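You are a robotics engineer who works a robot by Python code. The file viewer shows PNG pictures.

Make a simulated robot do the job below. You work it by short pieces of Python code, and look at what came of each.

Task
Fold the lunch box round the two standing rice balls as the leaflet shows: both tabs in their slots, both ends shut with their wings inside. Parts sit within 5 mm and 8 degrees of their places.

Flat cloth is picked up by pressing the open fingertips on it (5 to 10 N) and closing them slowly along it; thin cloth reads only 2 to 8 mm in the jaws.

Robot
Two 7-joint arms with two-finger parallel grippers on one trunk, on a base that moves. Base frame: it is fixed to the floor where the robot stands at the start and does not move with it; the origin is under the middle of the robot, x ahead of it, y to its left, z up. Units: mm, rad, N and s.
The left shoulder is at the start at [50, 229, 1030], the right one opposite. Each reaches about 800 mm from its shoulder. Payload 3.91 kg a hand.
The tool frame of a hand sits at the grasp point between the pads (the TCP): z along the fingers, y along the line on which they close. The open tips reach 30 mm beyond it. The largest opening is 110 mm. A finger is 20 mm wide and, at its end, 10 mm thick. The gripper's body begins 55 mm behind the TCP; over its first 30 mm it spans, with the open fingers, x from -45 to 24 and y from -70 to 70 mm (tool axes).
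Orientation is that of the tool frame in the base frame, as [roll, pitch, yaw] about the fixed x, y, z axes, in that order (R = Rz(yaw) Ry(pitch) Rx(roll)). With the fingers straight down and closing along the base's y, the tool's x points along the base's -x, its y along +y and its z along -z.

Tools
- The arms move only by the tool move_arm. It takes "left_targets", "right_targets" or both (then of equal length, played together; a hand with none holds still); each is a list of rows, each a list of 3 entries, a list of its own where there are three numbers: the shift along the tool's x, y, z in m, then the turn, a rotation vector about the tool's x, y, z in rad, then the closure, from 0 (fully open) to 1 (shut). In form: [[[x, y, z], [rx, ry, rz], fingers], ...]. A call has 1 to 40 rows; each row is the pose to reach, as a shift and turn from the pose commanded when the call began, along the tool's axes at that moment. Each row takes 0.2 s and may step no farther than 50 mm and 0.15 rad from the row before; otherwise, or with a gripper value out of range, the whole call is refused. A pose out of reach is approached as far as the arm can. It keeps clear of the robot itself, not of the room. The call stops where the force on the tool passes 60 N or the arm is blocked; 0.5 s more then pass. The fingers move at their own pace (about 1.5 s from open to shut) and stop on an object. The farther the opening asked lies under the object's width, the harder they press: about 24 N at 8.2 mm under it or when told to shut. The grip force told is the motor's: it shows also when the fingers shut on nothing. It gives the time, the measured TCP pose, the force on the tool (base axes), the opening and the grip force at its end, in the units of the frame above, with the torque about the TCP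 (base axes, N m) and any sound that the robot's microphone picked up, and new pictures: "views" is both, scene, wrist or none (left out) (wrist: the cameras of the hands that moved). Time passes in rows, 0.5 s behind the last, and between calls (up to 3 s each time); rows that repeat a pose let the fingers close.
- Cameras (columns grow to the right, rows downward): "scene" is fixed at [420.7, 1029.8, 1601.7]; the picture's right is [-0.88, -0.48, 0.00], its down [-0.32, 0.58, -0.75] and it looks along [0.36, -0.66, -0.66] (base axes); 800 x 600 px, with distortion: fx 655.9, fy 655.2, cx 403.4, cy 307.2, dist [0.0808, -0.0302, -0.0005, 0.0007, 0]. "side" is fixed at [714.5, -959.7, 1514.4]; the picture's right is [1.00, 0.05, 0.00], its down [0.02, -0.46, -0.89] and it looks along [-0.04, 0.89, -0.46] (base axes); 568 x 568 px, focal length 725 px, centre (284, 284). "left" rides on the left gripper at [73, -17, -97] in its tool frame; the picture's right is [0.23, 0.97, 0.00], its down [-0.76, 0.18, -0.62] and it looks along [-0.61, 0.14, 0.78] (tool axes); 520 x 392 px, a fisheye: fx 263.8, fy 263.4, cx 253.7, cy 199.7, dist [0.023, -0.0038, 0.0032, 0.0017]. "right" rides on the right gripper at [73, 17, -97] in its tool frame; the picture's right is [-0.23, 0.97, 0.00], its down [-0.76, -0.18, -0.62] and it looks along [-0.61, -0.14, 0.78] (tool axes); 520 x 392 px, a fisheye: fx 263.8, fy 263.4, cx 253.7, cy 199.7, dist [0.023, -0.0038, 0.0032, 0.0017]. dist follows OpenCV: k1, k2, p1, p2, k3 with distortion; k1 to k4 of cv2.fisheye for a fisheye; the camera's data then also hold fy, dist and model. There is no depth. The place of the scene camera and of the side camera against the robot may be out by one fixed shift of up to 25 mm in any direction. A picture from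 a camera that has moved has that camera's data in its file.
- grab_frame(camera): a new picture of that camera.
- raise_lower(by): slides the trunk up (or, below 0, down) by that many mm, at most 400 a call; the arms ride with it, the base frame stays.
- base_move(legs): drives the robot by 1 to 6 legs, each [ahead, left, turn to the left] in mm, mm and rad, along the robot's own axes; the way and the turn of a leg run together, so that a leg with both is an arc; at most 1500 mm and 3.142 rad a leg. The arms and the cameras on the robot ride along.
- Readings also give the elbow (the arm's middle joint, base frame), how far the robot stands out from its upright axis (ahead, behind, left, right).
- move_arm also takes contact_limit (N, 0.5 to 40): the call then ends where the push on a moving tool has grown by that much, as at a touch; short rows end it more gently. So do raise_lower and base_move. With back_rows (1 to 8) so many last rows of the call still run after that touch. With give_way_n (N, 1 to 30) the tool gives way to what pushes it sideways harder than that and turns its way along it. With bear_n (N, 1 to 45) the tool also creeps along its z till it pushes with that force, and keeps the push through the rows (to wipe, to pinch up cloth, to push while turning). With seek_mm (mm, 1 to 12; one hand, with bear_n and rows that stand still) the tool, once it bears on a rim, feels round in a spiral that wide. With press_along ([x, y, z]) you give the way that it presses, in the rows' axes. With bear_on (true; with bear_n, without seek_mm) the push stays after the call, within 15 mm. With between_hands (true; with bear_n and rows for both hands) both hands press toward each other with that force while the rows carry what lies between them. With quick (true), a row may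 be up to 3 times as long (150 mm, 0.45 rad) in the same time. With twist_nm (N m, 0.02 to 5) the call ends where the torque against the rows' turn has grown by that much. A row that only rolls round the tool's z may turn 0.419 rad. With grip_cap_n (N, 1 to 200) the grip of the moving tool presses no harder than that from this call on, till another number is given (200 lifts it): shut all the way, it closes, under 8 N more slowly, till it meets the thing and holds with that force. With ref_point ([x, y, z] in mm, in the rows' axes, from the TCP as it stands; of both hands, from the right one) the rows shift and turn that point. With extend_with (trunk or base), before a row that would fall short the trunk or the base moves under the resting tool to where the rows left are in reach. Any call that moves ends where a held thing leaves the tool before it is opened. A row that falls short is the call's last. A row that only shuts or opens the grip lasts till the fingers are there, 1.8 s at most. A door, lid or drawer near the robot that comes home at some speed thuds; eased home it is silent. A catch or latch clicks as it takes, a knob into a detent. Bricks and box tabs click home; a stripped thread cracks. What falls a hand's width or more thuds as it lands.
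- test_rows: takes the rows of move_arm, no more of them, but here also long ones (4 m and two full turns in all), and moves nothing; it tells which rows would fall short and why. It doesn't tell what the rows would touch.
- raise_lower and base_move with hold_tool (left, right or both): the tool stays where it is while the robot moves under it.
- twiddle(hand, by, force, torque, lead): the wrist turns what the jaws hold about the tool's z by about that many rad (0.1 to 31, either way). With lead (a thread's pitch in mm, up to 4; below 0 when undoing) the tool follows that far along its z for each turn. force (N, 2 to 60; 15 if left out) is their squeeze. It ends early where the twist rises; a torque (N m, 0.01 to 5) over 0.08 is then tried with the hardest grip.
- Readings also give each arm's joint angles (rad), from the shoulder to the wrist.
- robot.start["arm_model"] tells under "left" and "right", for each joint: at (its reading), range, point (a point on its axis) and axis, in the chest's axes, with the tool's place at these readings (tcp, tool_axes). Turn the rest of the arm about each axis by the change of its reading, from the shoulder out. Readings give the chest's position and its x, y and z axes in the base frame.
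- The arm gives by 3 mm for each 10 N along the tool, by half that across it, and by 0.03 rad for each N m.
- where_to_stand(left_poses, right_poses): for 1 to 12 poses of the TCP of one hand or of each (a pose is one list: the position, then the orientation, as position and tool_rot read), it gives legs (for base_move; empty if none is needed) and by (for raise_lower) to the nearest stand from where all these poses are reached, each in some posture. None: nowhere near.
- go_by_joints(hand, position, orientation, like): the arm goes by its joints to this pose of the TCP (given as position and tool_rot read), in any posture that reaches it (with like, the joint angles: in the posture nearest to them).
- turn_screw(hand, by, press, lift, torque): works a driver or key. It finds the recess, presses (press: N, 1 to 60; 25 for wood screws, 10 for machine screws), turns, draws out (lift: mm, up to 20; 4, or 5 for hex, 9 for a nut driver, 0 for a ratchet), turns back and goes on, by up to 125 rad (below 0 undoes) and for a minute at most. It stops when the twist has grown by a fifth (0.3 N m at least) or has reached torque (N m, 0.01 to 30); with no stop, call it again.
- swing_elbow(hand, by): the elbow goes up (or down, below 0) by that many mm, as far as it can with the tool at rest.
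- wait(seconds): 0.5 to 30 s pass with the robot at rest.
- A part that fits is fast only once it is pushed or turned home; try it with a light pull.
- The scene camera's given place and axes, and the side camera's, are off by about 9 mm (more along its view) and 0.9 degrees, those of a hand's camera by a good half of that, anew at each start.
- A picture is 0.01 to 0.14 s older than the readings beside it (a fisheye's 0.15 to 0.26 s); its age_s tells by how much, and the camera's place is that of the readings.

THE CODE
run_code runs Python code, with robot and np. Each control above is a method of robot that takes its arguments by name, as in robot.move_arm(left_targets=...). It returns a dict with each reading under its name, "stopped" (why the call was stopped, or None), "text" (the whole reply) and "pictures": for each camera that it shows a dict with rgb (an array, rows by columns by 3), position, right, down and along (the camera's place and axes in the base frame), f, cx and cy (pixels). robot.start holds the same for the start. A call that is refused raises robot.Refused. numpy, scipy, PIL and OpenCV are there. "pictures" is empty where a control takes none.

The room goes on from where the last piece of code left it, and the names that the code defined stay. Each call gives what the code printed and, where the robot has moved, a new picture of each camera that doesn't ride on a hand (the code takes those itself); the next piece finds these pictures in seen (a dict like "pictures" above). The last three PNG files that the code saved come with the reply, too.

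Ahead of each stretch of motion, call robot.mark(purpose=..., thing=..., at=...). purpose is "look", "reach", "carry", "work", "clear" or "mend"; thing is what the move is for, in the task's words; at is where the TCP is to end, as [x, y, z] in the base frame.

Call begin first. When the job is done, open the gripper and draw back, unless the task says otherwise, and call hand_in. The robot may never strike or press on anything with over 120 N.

Request:
begin()

```text
The code runs in /workdir/runs/start0.
time_s: 0.0
left_position: [405.8, 216.2, 1073.4]
left_tool_rot: [-3.141, 0.001, 3.141]
left_ft_force: [0.4, -0.3, 0.6]
left_torque: [-0.02, 0.0, 0.0]
left_width: 109.7
left_grip_force: 0.1
left_joint angles: [1.995, 0.81, -1.363, 1.737, -1.162, 2.011, -2.089]
left_elbow: [255.3, 440.7, 1127.8]
right_position: [379.6, -169.9, 1096.5]
right_tool_rot: [3.141, 0.0, -3.141]
right_ft_force: [0.4, -0.4, -0.1]
right_torque: [-0.01, 0.0, 0.01]
right_width: 110.0
right_grip_force: 0.1
right_joint angles: [2.054, 0.7, -1.339, 1.747, -1.066, 2.011, -1.934]
right_elbow: [269.7, -414.0, 1149.8]
trunk travel left (down, up): [-250.0, 253.0]
robot x, y, heading: [-4.5, -2.9, 0.002]
stands out: [451.0, 295.0, 507.0, 481.0]
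chest position: [-0.2, -0.9, 1031.4]
chest axes: [[1.0, 0.0, 0.0], [0.0, 1.0, 0.0], [0.0, 0.0, 1.0]]
at 0 s; pictures: scene, side
```

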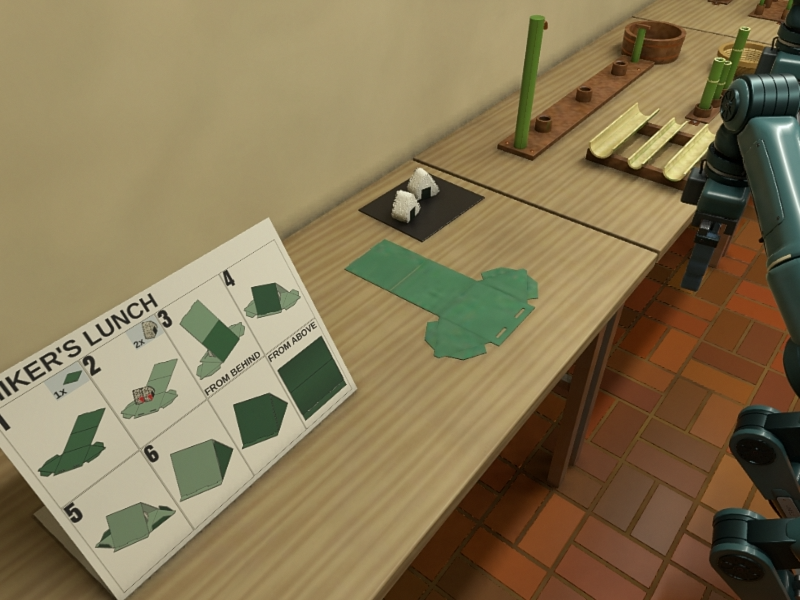

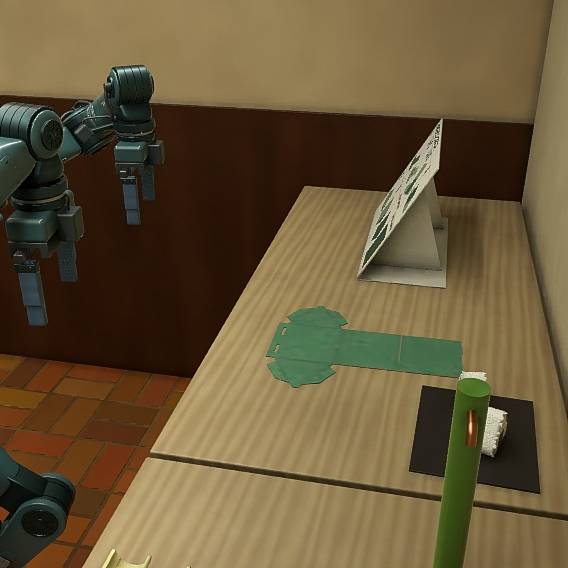

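```python
import numpy as np, cv2, os
from PIL import Image
print(os.getcwd())
S=robot.start
for k,v in S.items():
    if k not in('pictures','text'): print(k, v)
for k,p in S['pictures'].items():
    print(k,{a:b for a,b in p.items() if a!='rgb'})
sc=S['pictures']['scene']['rgb']
def crop(img,box,s,name):
    im=Image.fromarray(img).crop(box); im=im.resize((int(im.width*s),int(im.height*s)),Image.LANCZOS); im.save(name)
crop(sc,(0,210,370,600),3,'leaf.png')
crop(sc,(330,150,560,370),5,'blank.png')
crop(S['pictures']['side']['rgb'],(250,280,560,500),4,'side.png')
```

```text
/workdir/runs/start0
stopped None
time_s 0.0
left_position [405.8, 216.2, 1073.4]
left_tool_rot [-3.141, 0.001, 3.141]
left_ft_force [0.4, -0.3, 0.6]
left_torque [-0.02, 0.0, 0.0]
left_width 109.7
left_grip_force 0.1
left_joint angles [1.995, 0.81, -1.363, 1.737, -1.162, 2.011, -2.089]
left_elbow [255.3, 440.7, 1127.8]
right_position [379.6, -169.9, 1096.5]
right_tool_rot [3.141, 0.0, -3.141]
right_ft_force [0.4, -0.4, -0.1]
right_torque [-0.01, 0.0, 0.01]
right_width 110.0
right_grip_force 0.1
right_joint angles [2.054, 0.7, -1.339, 1.747, -1.066, 2.011, -1.934]
right_elbow [269.7, -414.0, 1149.8]
trunk travel left (down, up) [-250.0, 253.0]
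robot x, y, heading [-4.5, -2.9, 0.002]
stands out [451.0, 295.0, 507.0, 481.0]
chest position [-0.2, -0.9, 1031.4]
chest axes [[1.0, 0.0, 0.0], [0.0, 1.0, 0.0], [0.0, 0.0, 1.0]]
arm_model {'left': {'at': [1.99526, 0.80966, -1.36328, 1.73713, -1.16291, 2.00992, -2.08986], 'range': [[-1.15192, 2.96706], [-0.40143, 2.56563], [-2.56563, 2.56563], [0.03491, 2.51327], [-2.86234, 2.86234], [-2.00713, 2.00713], [-3.00197, 3.00197]], 'point': [[50.0, 164.6, 0.0], [50.0, 229.0, 0.0], [108.4, 296.3, 26.4], [256.0, 440.0, 97.7], [313.4, 376.6, 145.7], [405.0, 216.4, 232.6], [405.0, 216.4, 177.6]], 'axis': [[0.0, -1.0, 0.0], [-0.4119, 0.0, 0.9112], [-0.6285, -0.7241, -0.2841], [0.539, -0.1421, -0.8302], [-0.4489, 0.7855, -0.426], [0.868, 0.4965, 0.0008], [-0.0011, 0.0004, 1.0]], 'slides': [False, False, False, False, False, False, False], 'tcp': [405.2, 216.3, 42.6], 'tool_axes': [[-1.0, -0.0005, -0.0011], [-0.0005, 1.0, -0.0004], [0.0011, -0.0004, -1.0]]}, 'right': {'at': [2.05495, 0.69988, -1.33867, 1.7476, -1.06622, 2.00992, -1.93382], 'range': [[-1.15192, 2.96706], [-0.40143, 2.56563], [-2.56563, 2.56563], [0.03491, 2.51327], [-2.86234, 2.86234], [-2.00713, 2.00713], [-3.00197, 3.00197]], 'point': [[50.0, -164.6, 0.0], [50.0, -229.0, 0.0], [113.0, -288.9, 33.1], [268.8, -413.8, 120.3], [314.6, -342.6, 169.8], [380.2, -170.0, 256.5], [380.2, -170.0, 201.5]], 'axis': [[0.0, -1.0, 0.0], [0.4655, 0.0, -0.8851], [0.677, -0.6441, 0.356], [-0.5841, -0.176, 0.7924], [0.3216, 0.8461, 0.425], [-0.9347, 0.3553, 0.0], [-0.0001, -0.0002, -1.0]], 'slides': [False, False, False, False, False, False, False], 'tcp': [380.2, -170.0, 66.5], 'tool_axes': [[-1.0, 0.0002, 0.0001], [0.0002, 1.0, -0.0002], [-0.0001, -0.0002, -1.0]]}}
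scene {'position': array([ 420.7, 1029.8, 1601.7]), 'right': array([-0.8783, -0.478 ,  0.    ]), 'down': array([-0.3165,  0.5815, -0.7495]), 'along': array([ 0.3583, -0.6583, -0.6621]), 'f': 655.9, 'cx': 403.4, 'cy': 307.2, 'fy': 655.2, 'dist': array([ 0.0808, -0.0302, -0.0005,  0.0007,  0.    ]), 'model': 'radial', 'age_s': 0.11}
right {'position': array([ 308.9, -152.6, 1192.5]), 'right': array([ 0.2267,  0.974 , -0.0014]), 'down': array([ 0.7618, -0.1764,  0.6233]), 'along': array([ 0.6068, -0.1424, -0.782 ]), 'f': 263.8, 'cx': 253.7, 'cy': 199.7, 'fy': 263.4, 'dist': array([ 0.023 , -0.0038,  0.0032,  0.0017]), 'model': 'fisheye', 'age_s': 0.214}
left {'position': array([ 333.1,  200.3, 1169. ]), 'right': array([-2.280e-01,  9.736e-01, -4.000e-04]), 'down': array([0.7602, 0.1783, 0.6247]), 'along': array([ 0.6084,  0.1421, -0.7808]), 'f': 263.8, 'cx': 253.7, 'cy': 199.7, 'fy': 263.4, 'dist': array([ 0.023 , -0.0038,  0.0032,  0.0017]), 'model': 'fisheye', 'age_s': 0.173}
side {'position': array([ 714.5, -959.7, 1514.4]), 'right': array([0.9988, 0.0481, 0.    ]), 'down': array([ 0.0219, -0.4558, -0.8898]), 'along': array([-0.0428,  0.8888, -0.4564]), 'f': 725.0, 'cx': 284.0, 'cy': 284.0, 'age_s': 0.081}
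at 0 s; pictures: leaf.png, blank.png, side.png
```

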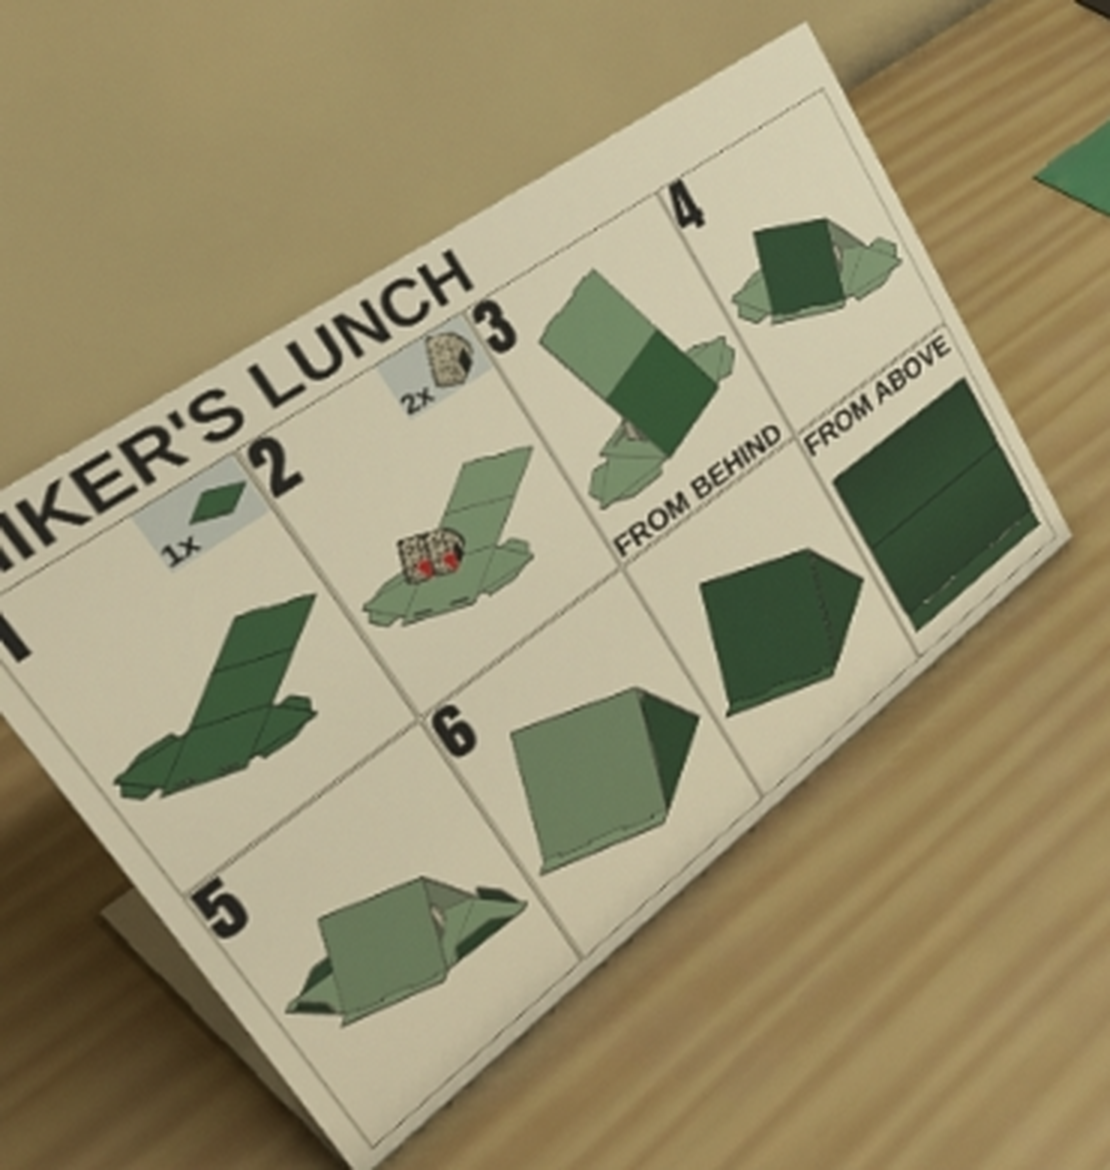

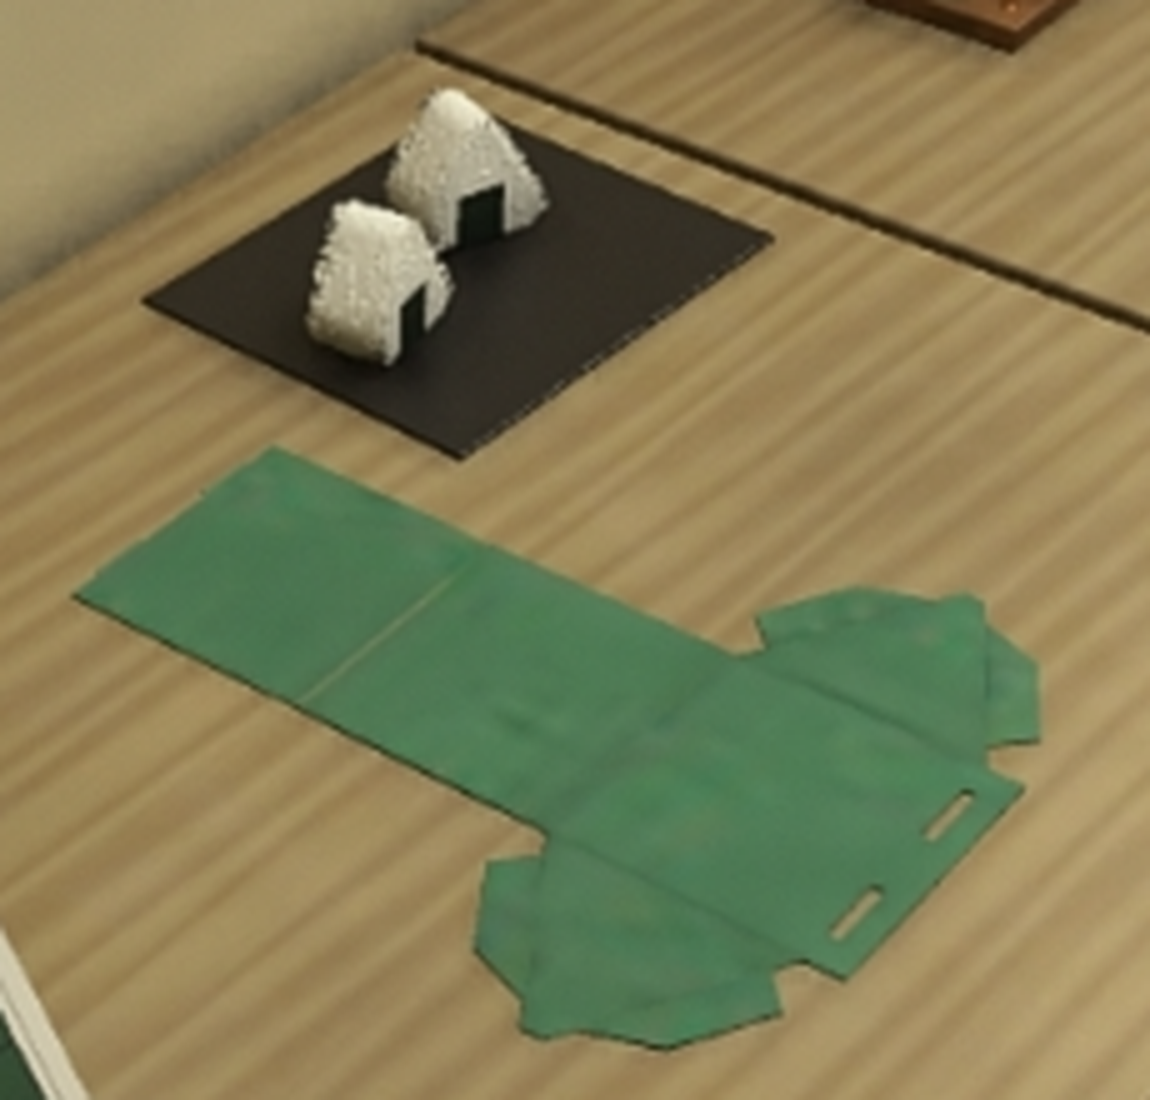

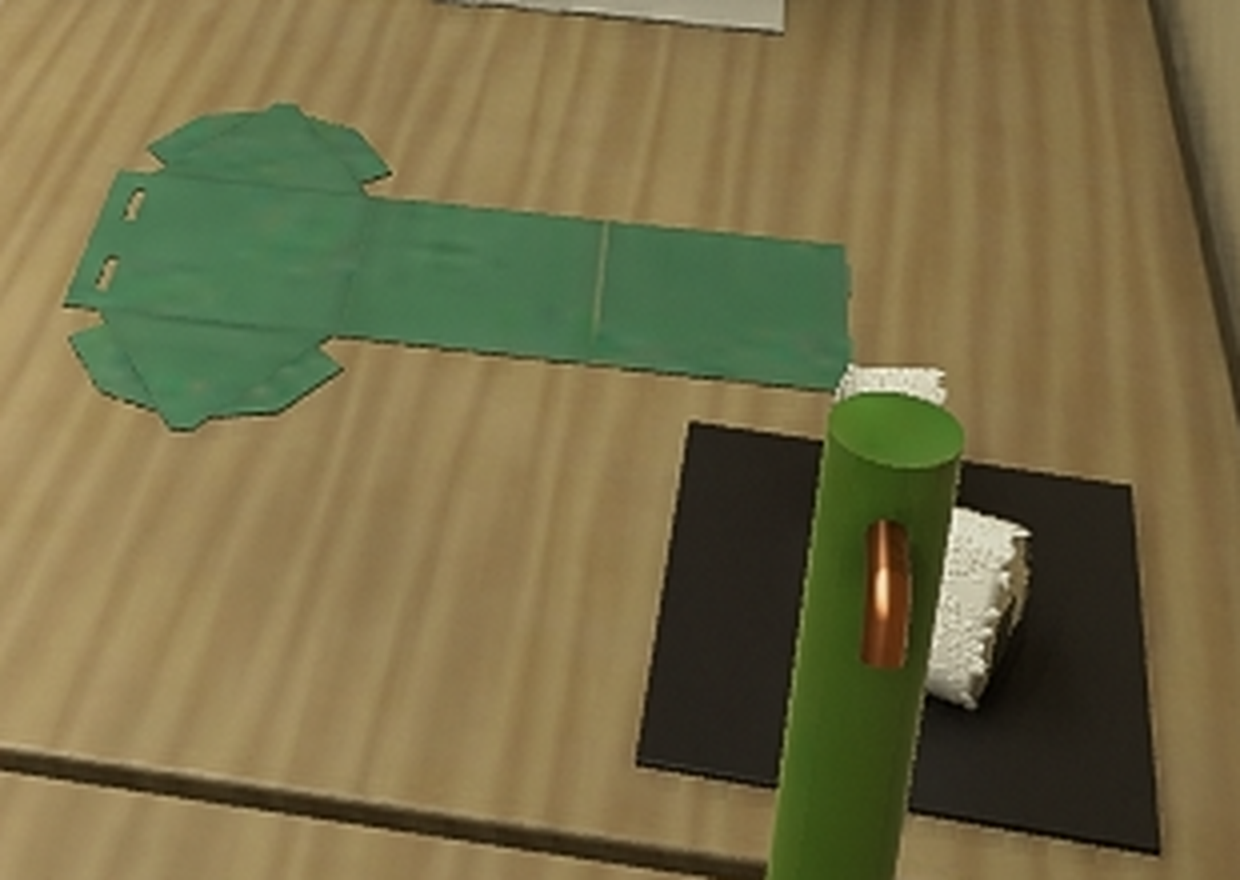

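```python
P=S['pictures']
# average several frames
def avg(cam,n=6):
    fr=[robot.grab_frame(camera=cam) for _ in range(n)]
    ps=[f['pictures'][cam] for f in fr]
    p=dict(ps[-1]); p['rgb']=np.mean([q['rgb'].astype(float) for q in ps],0).round().astype(np.uint8)
    return p
r=robot.grab_frame(camera='scene'); print(r.keys(), r['text'])
sc=avg('scene'); sd=avg('side'); L0=avg('left'); R0=avg('right')
Image.fromarray(np.hstack([L0['rgb'],R0['rgb']])).resize((2080,784),Image.LANCZOS).save('hands.png')
src=np.float32([[269,218],[357,389],[122,601],[-45,392]])
dst=np.float32([[1600,0],[1600,1100],[0,1100],[0,0]])
H=cv2.getPerspectiveTransform(src,dst)
Image.fromarray(cv2.warpPerspective(sc['rgb'],H,(1600,1100),flags=cv2.INTER_LANCZOS4)).save('leafr.png')
```

```text
dict_keys(['stopped', 'text', 'taken', 'pictures']) taken
at 0 s; pictures: leafr.png
```

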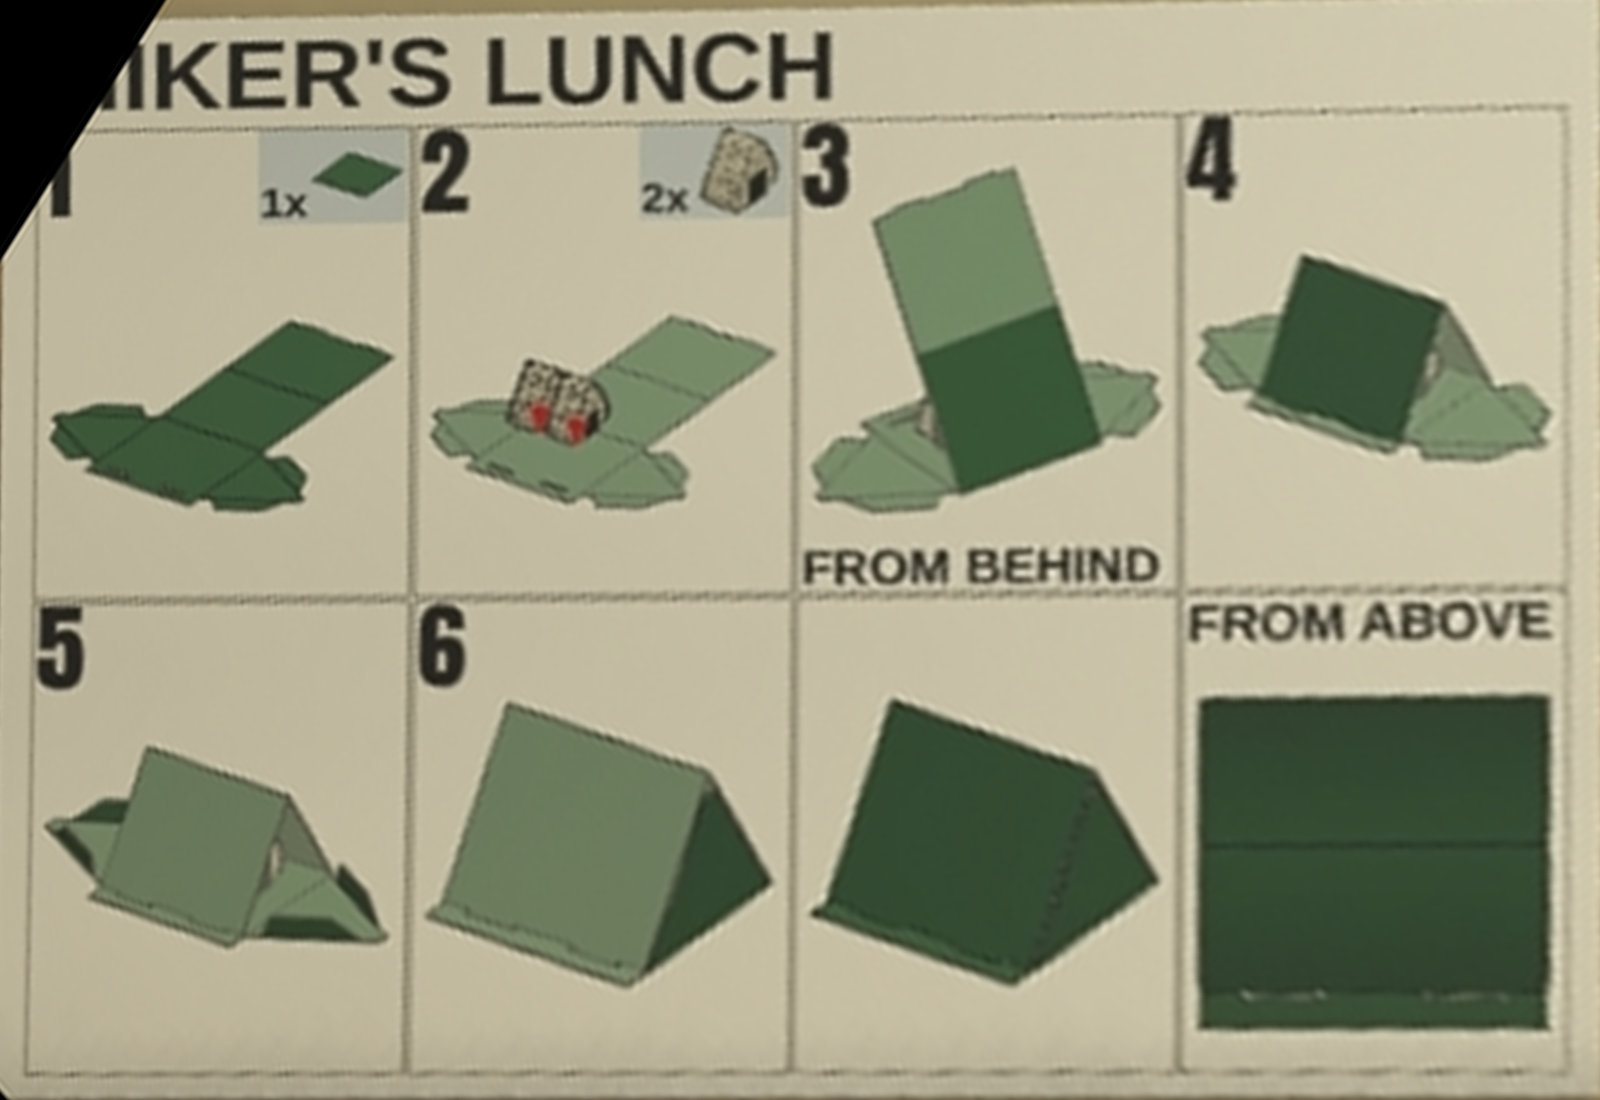

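View /workdir/runs/start0/hands.png

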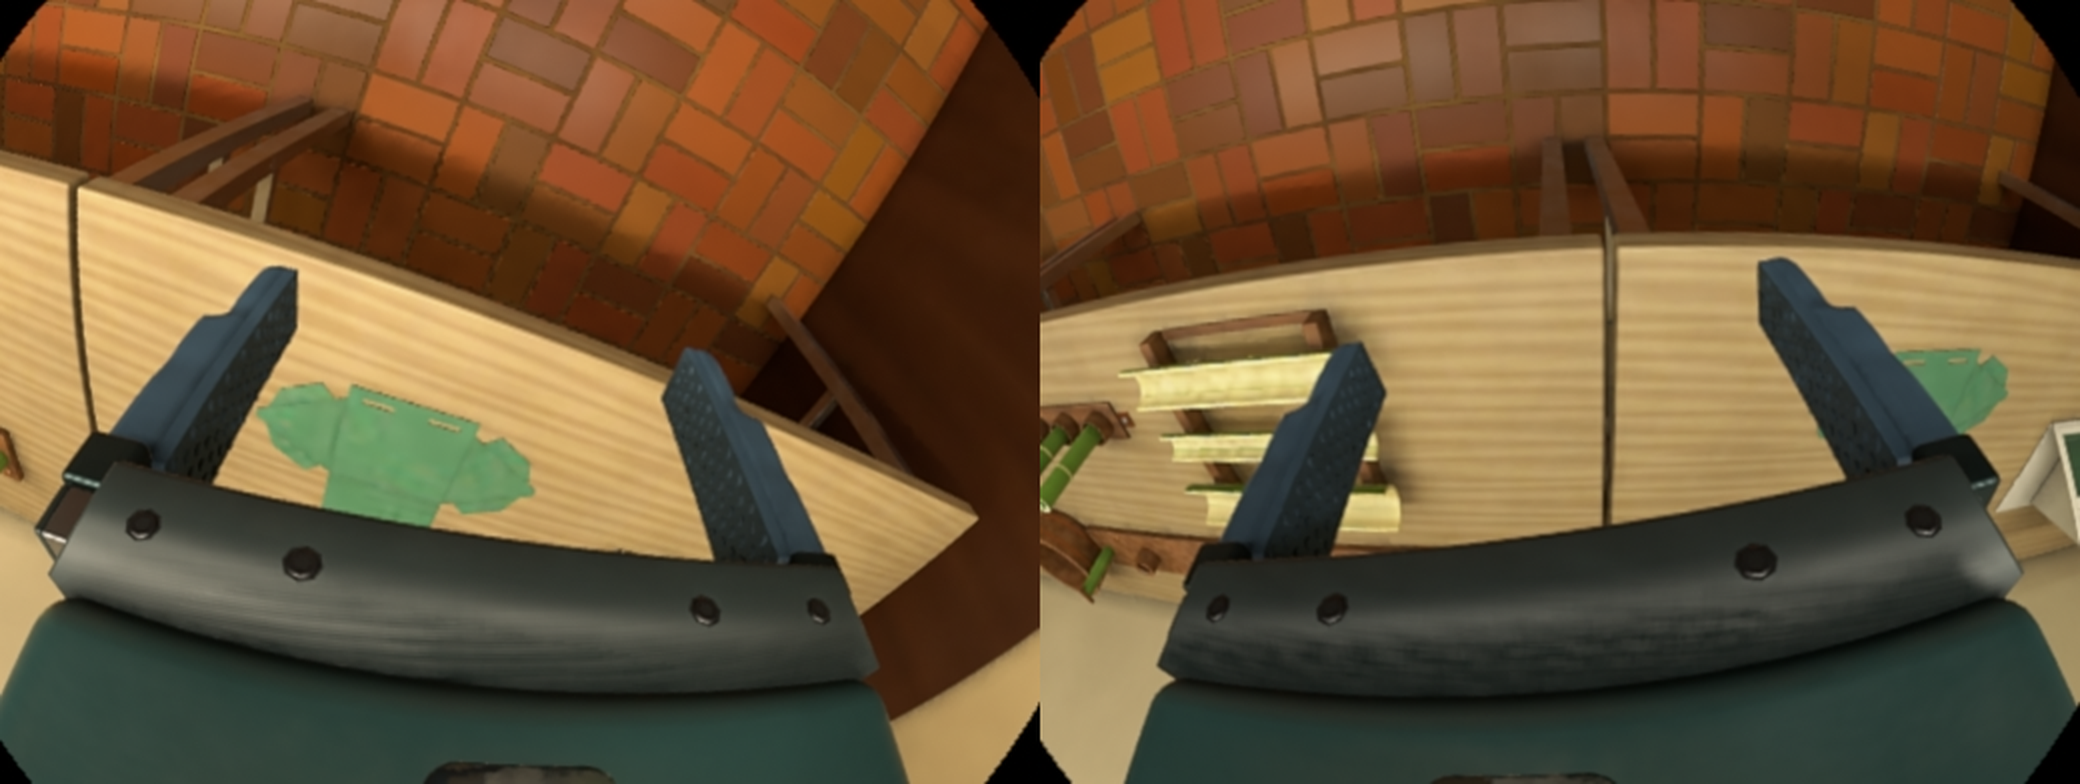

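```python
from scipy.spatial.transform import Rotation as Rot
from scipy.optimize import least_squares
np.set_printoptions(precision=2,suppress=True,linewidth=150)
def camR(p):
    M=np.array([p['right'],p['down'],p['along']],float)
    U,_,Vt=np.linalg.svd(M); return U@Vt
def Kof(p): return np.array([[p['f'],0,p['cx']],[0,p.get('fy',p['f']),p['cy']],[0,0,1.]])
def proj(p,X):
    X=np.atleast_2d(np.array(X,float)); Xc=(X-p['position'])@camR(p).T
    m=p.get('model'); K=Kof(p)
    if m=='fisheye':
        r=np.hypot(Xc[:,0],Xc[:,1]); th=np.arctan2(r,Xc[:,2]); k=p['dist']
        td=th*(1+k[0]*th**2+k[1]*th**4+k[2]*th**6+k[3]*th**8); s=td/np.maximum(r,1e-9)
        x,y=Xc[:,0]*s,Xc[:,1]*s
    else:
        x,y=Xc[:,0]/Xc[:,2],Xc[:,1]/Xc[:,2]
        if m=='radial':
            k1,k2,p1,p2,k3=p['dist']; r2=x*x+y*y; c=1+k1*r2+k2*r2**2+k3*r2**3
            x,y=x*c+2*p1*x*y+p2*(r2+2*x*x), y*c+p1*(r2+2*y*y)+2*p2*x*y
    return np.stack([K[0,0]*x+K[0,2],K[1,1]*y+K[1,2]],1)
def ray(p,uv):
    uv=np.atleast_2d(np.array(uv,float)); K=Kof(p); m=p.get('model')
    x=(uv[:,0]-K[0,2])/K[0,0]; y=(uv[:,1]-K[1,2])/K[1,1]
    if m=='fisheye':
        td=np.hypot(x,y); th=td.copy(); k=p['dist']
        for _ in range(20): th=td/(1+k[0]*th**2+k[1]*th**4+k[2]*th**6+k[3]*th**8)
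        s=np.sin(th)/np.maximum(td,1e-9); d=np.stack([x*s,y*s,np.cos(th)],1)
    else:
        if m=='radial':
            q=cv2.undistortPoints(uv.reshape(-1,1,2),K,np.array(p['dist'])).reshape(-1,2); x,y=q[:,0],q[:,1]
        d=np.stack([x,y,np.ones_like(x)],1); d/=np.linalg.norm(d,axis=1)[:,None]
    return d@camR(p)
def onz(p,uv,z):
    d=ray(p,uv); t=(z-p['position'][2])/d[:,2]; return p['position']+d*t[:,None]
def tri(obs):
    A=np.zeros((3,3));b=np.zeros(3)
    for p,uv in obs:
        d=ray(p,uv)[0]; M=np.eye(3)-np.outer(d,d); A+=M; b+=M@p['position']
    X=np.linalg.solve(A,b)
    return X,[np.linalg.norm(np.cross(X-p['position'],ray(p,uv)[0])) for p,uv in obs]
def uncrop(pt,o,s): return (np.array(pt,float)+0.5)/s-0.5+np.array(o)
a=lambda x,y: uncrop((x,y),(330,150),5); b=lambda x,y: uncrop((x,y),(250,280),4); c=lambda x,y: uncrop((x,y),(0,0),2)
pts={'front_r':[(sc,a(1025,788)),(sd,b(63,304)),(L0,c(352,385))],
'front_l':[(sc,a(846,979)),(sd,b(119,171)),(L0,c(478,423))],
'far_l':[(sc,a(73,597)),(sd,b(845,245))],
'tip_r':[(sc,a(972,595)),(sd,b(183,431)),(L0,c(259,410))],
'tip_l':[(sc,a(532,1035)),(sd,b(285,104)),(L0,c(533,489))],
'matc':[(sc,a(461,459)),(sd,b(690,422))],'matd':[(sc,a(775,238)),(sd,b(637,766))],'mate':[(sc,a(142,300)),(sd,b(1131,486))]}
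for k,o in pts.items():
    X,e=tri(o); print(k,X,np.array(e), tri(o[:2])[0])
def ortho(p,z,x0,x1,y0,y1,s=3):
    # picture: up = +x, left = +y
    xs=np.arange(x1,x0,-1/s); ys=np.arange(y1,y0,-1/s)
    Y,X=np.meshgrid(ys,xs); uv=proj(p,np.stack([X.ravel(),Y.ravel(),np.full(X.size,z)],1)).astype(np.float32)
    return cv2.remap(p['rgb'],uv[:,0].reshape(X.shape),uv[:,1].reshape(X.shape),cv2.INTER_CUBIC)
```

```text
front_r [632.68 129.27 809.73] [6.96 4.02 3.79] [634.02 130.16 811.41]
front_l [651.96 248.53 808.03] [7.61 5.15 4.65] [652.96 251.63 810.21]
far_l [993.65 203.56 811.23] [8. 8.] [993.65 203.56 811.23]
tip_r [688.56  35.06 809.39] [8.48 3.24 6.47] [690.81  34.33 812.68]
tip_l [733.   322.95 805.66] [9.42 6.39 6.21] [733.95 326.5  809.1 ]
matc [903.26  52.35 813.75] [6.96 6.96] [903.26  52.35 813.75]
matd [ 858.03 -161.96  814.9 ] [5.98 5.98] [ 858.03 -161.96  814.9 ]
mate [1076.61   17.26  814.44] [7.95 7.95] [1076.61   17.26  814.44]
at 0 s; pictures: none, as the robot has not moved
```

```python
def grid(img,x0,x1,y0,y1,s,step=20):
    img=img.copy()
    for x in np.arange(np.ceil(x0/step)*step,x1,step):
        v=int((x1-x)*s); cv2.line(img,(0,v),(10,v),(255,0,0),1); cv2.putText(img,str(int(x)),(12,v+4),0,0.4,(255,0,0),1)
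    for y in np.arange(np.ceil(y0/step)*step,y1,step):
        u=int((y1-y)*s); cv2.line(img,(u,0),(u,10),(255,0,0),1); cv2.putText(img,str(int(y)),(u-10,22),0,0.35,(255,0,0),1)
    return img
B=(600,1100,-220,360)
Image.fromarray(grid(ortho(sc,809,*B,s=2.5),*B,2.5)).save('o1.png')
Image.fromarray(grid(ortho(sd,809,*B,s=2.5),*B,2.5)).save('o2.png')
```

```text
at 0 s; pictures: o1.png, o2.png
```

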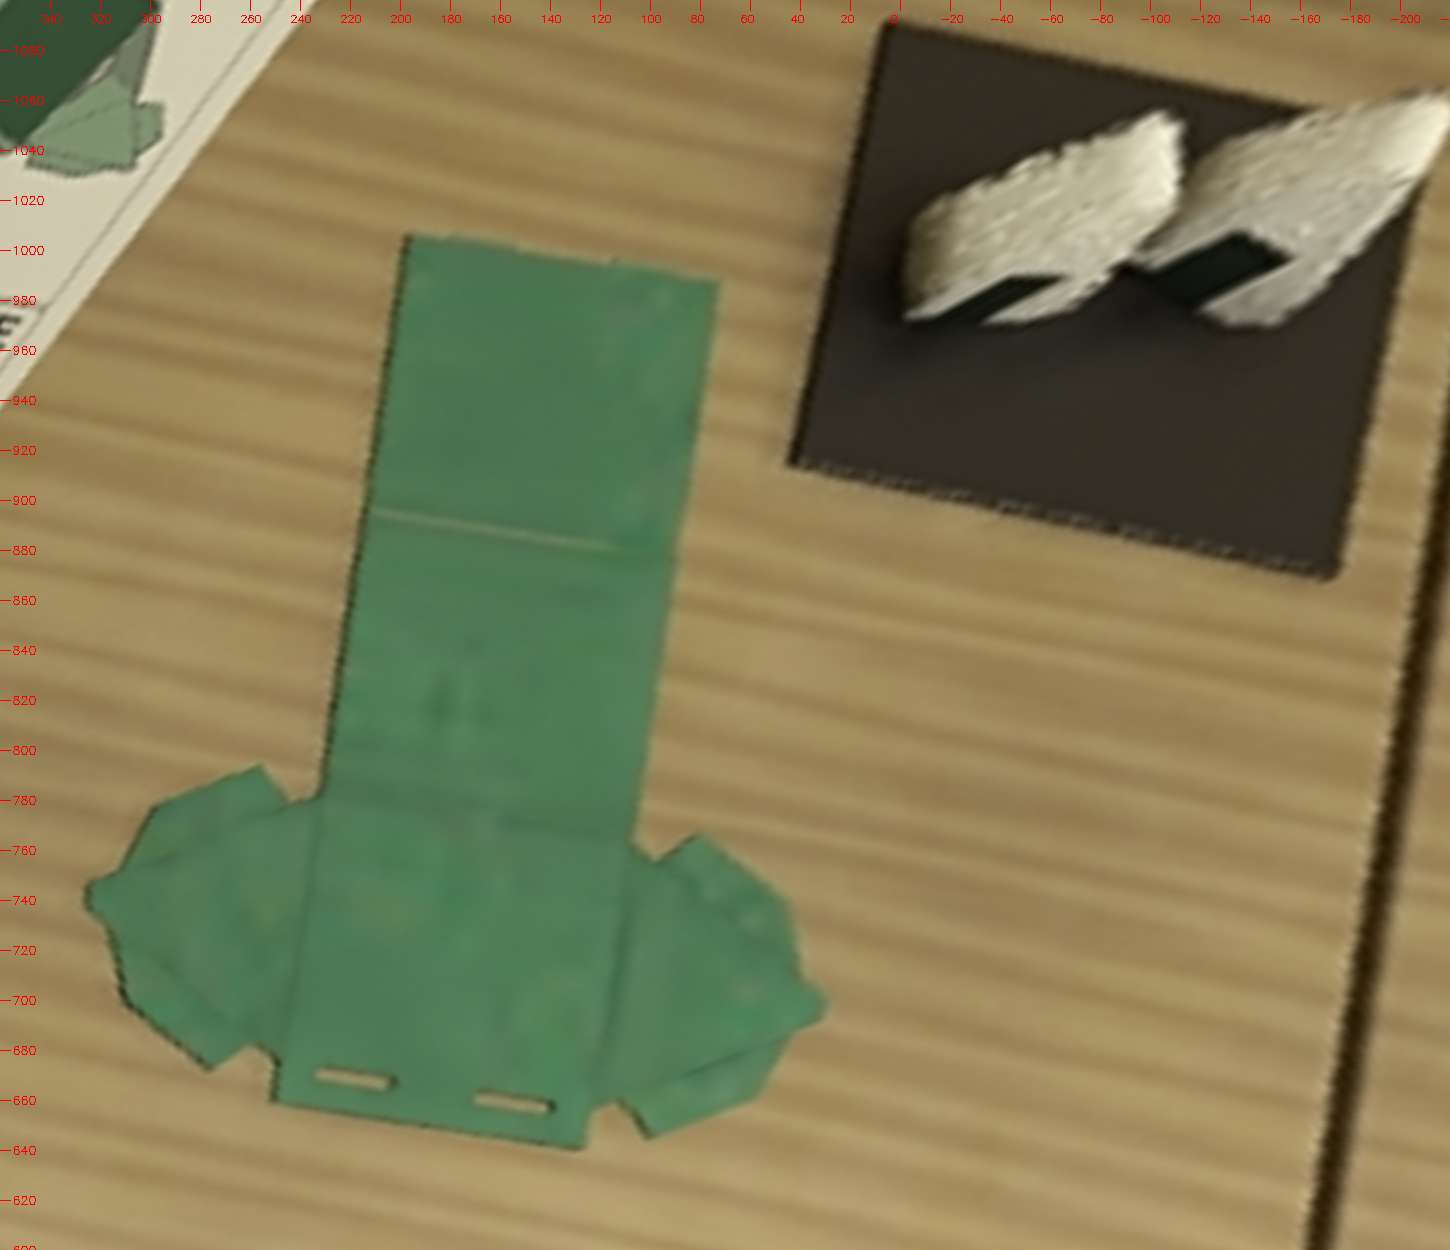

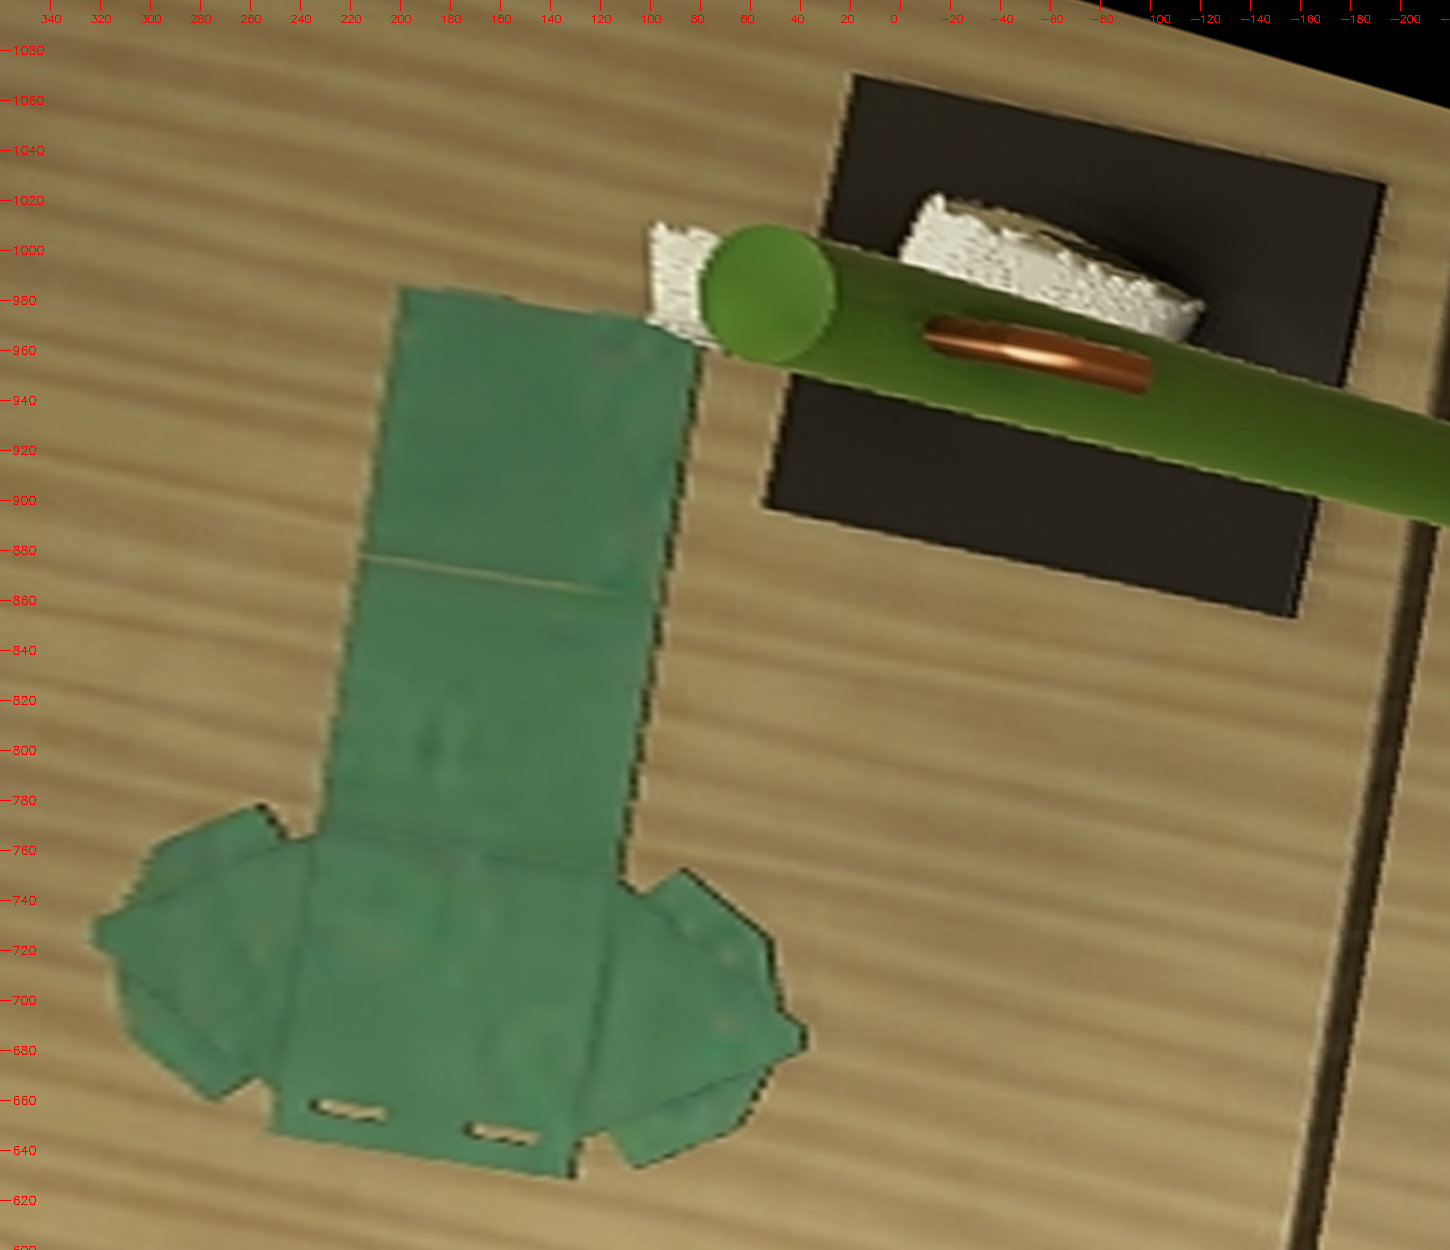

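```python
sc=avg('scene',16)
# undistorted homography from the leaflet's printed frame
def und(p,uv):
    d=ray(p,uv)@camR(p).T; return d[:,:2]/d[:,2:]
Hi=np.linalg.inv(H)
def fromr(pts): return cv2.perspectiveTransform(np.float32(pts).reshape(-1,1,2),Hi).reshape(-1,2)
gp=[(1567,105),(1566,1072),(26,1075),(415,122),(408,1073),(796,117),(795,1072),(1182,111),(1180,1072),(411,599),(795,596),(1181,592),(1566,588),(33,601)]
gq=[(4,0),(4,2),(0,2),(1,0),(1,2),(2,0),(2,2),(3,0),(3,2),(1,1),(2,1),(3,1),(4,1),(0,1)]
n=und(sc,fromr(gp))
HL,_=cv2.findHomography(np.float32(gq),n.astype(np.float32))
print(HL, np.linalg.norm(HL[:,0]),np.linalg.norm(HL[:,1]), HL[:,0]@HL[:,1]/np.linalg.norm(HL[:,0])/np.linalg.norm(HL[:,1]))
asp=np.linalg.norm(HL[:,1])/np.linalg.norm(HL[:,0]); print(asp)
def cell(i,j,W=1000):
    Hh=int(W*asp); X,Y=np.meshgrid(i+np.arange(W)/W,j+np.arange(Hh)/Hh)
    q=np.stack([X.ravel(),Y.ravel(),np.ones(X.size)],1)@HL.T
    q=q/q[:,2:]; uv=proj(sc,q@camR(sc)*1000+sc['position']).astype(np.float32)
    return cv2.remap(sc['rgb'],uv[:,0].reshape(X.shape),uv[:,1].reshape(X.shape),cv2.INTER_LANCZOS4)
Image.fromarray(cell(1,0)).save('c2.png')
Image.fromarray(np.vstack([np.hstack([cell(3,0,800)[200:850],cell(0,1,800)[200:850]]),np.hstack([cell(2,0,800)[250:900],cell(3,1,800)[250:900]])])).save('c45.png')
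print(tri([(sc,(748,437)),(sd,(42,519))]))
for z in (300,400,500,600): print(onz(sc,[(729,430),(712,520)],z), onz(sd,[(75,490)],z))
print(onz(sc,[(657,254),(400,570)],809),onz(sd,[(150,455),(305,186)],809))
```

```text
[[ 0.09  0.07 -0.62]
 [-0.07  0.16  0.16]
 [ 0.09  0.07  1.  ]] 0.14490225715551705 0.19032074474611935 0.010815462976722095
1.3134422367338052
(array([223.86,  -8.81, 538.65]), [np.float64(6.455774072902752), np.float64(6.455774072902833)])
[[ 213.74 -245.96  300.  ]
 [ 209.27   27.2   300.  ]] [[158.8  316.71 300.  ]]
[[ 229.64 -147.96  400.  ]
 [ 225.51  104.23  400.  ]] [[204.56 211.61 400.  ]]
[[245.54 -49.95 500.  ]
 [241.75 181.25 500.  ]] [[250.32 106.5  500.  ]]
[[261.44  48.06 600.  ]
 [258.   258.27 600.  ]] [[296.08   1.39 600.  ]]
[[ 484.2  -138.78  809.  ]
 [ 616.84  678.47  809.  ]] [[ 479.19 -141.91  809.  ]
 [ 679.17 1038.    809.  ]]
at 0 s; pictures: c2.png, c45.png
```

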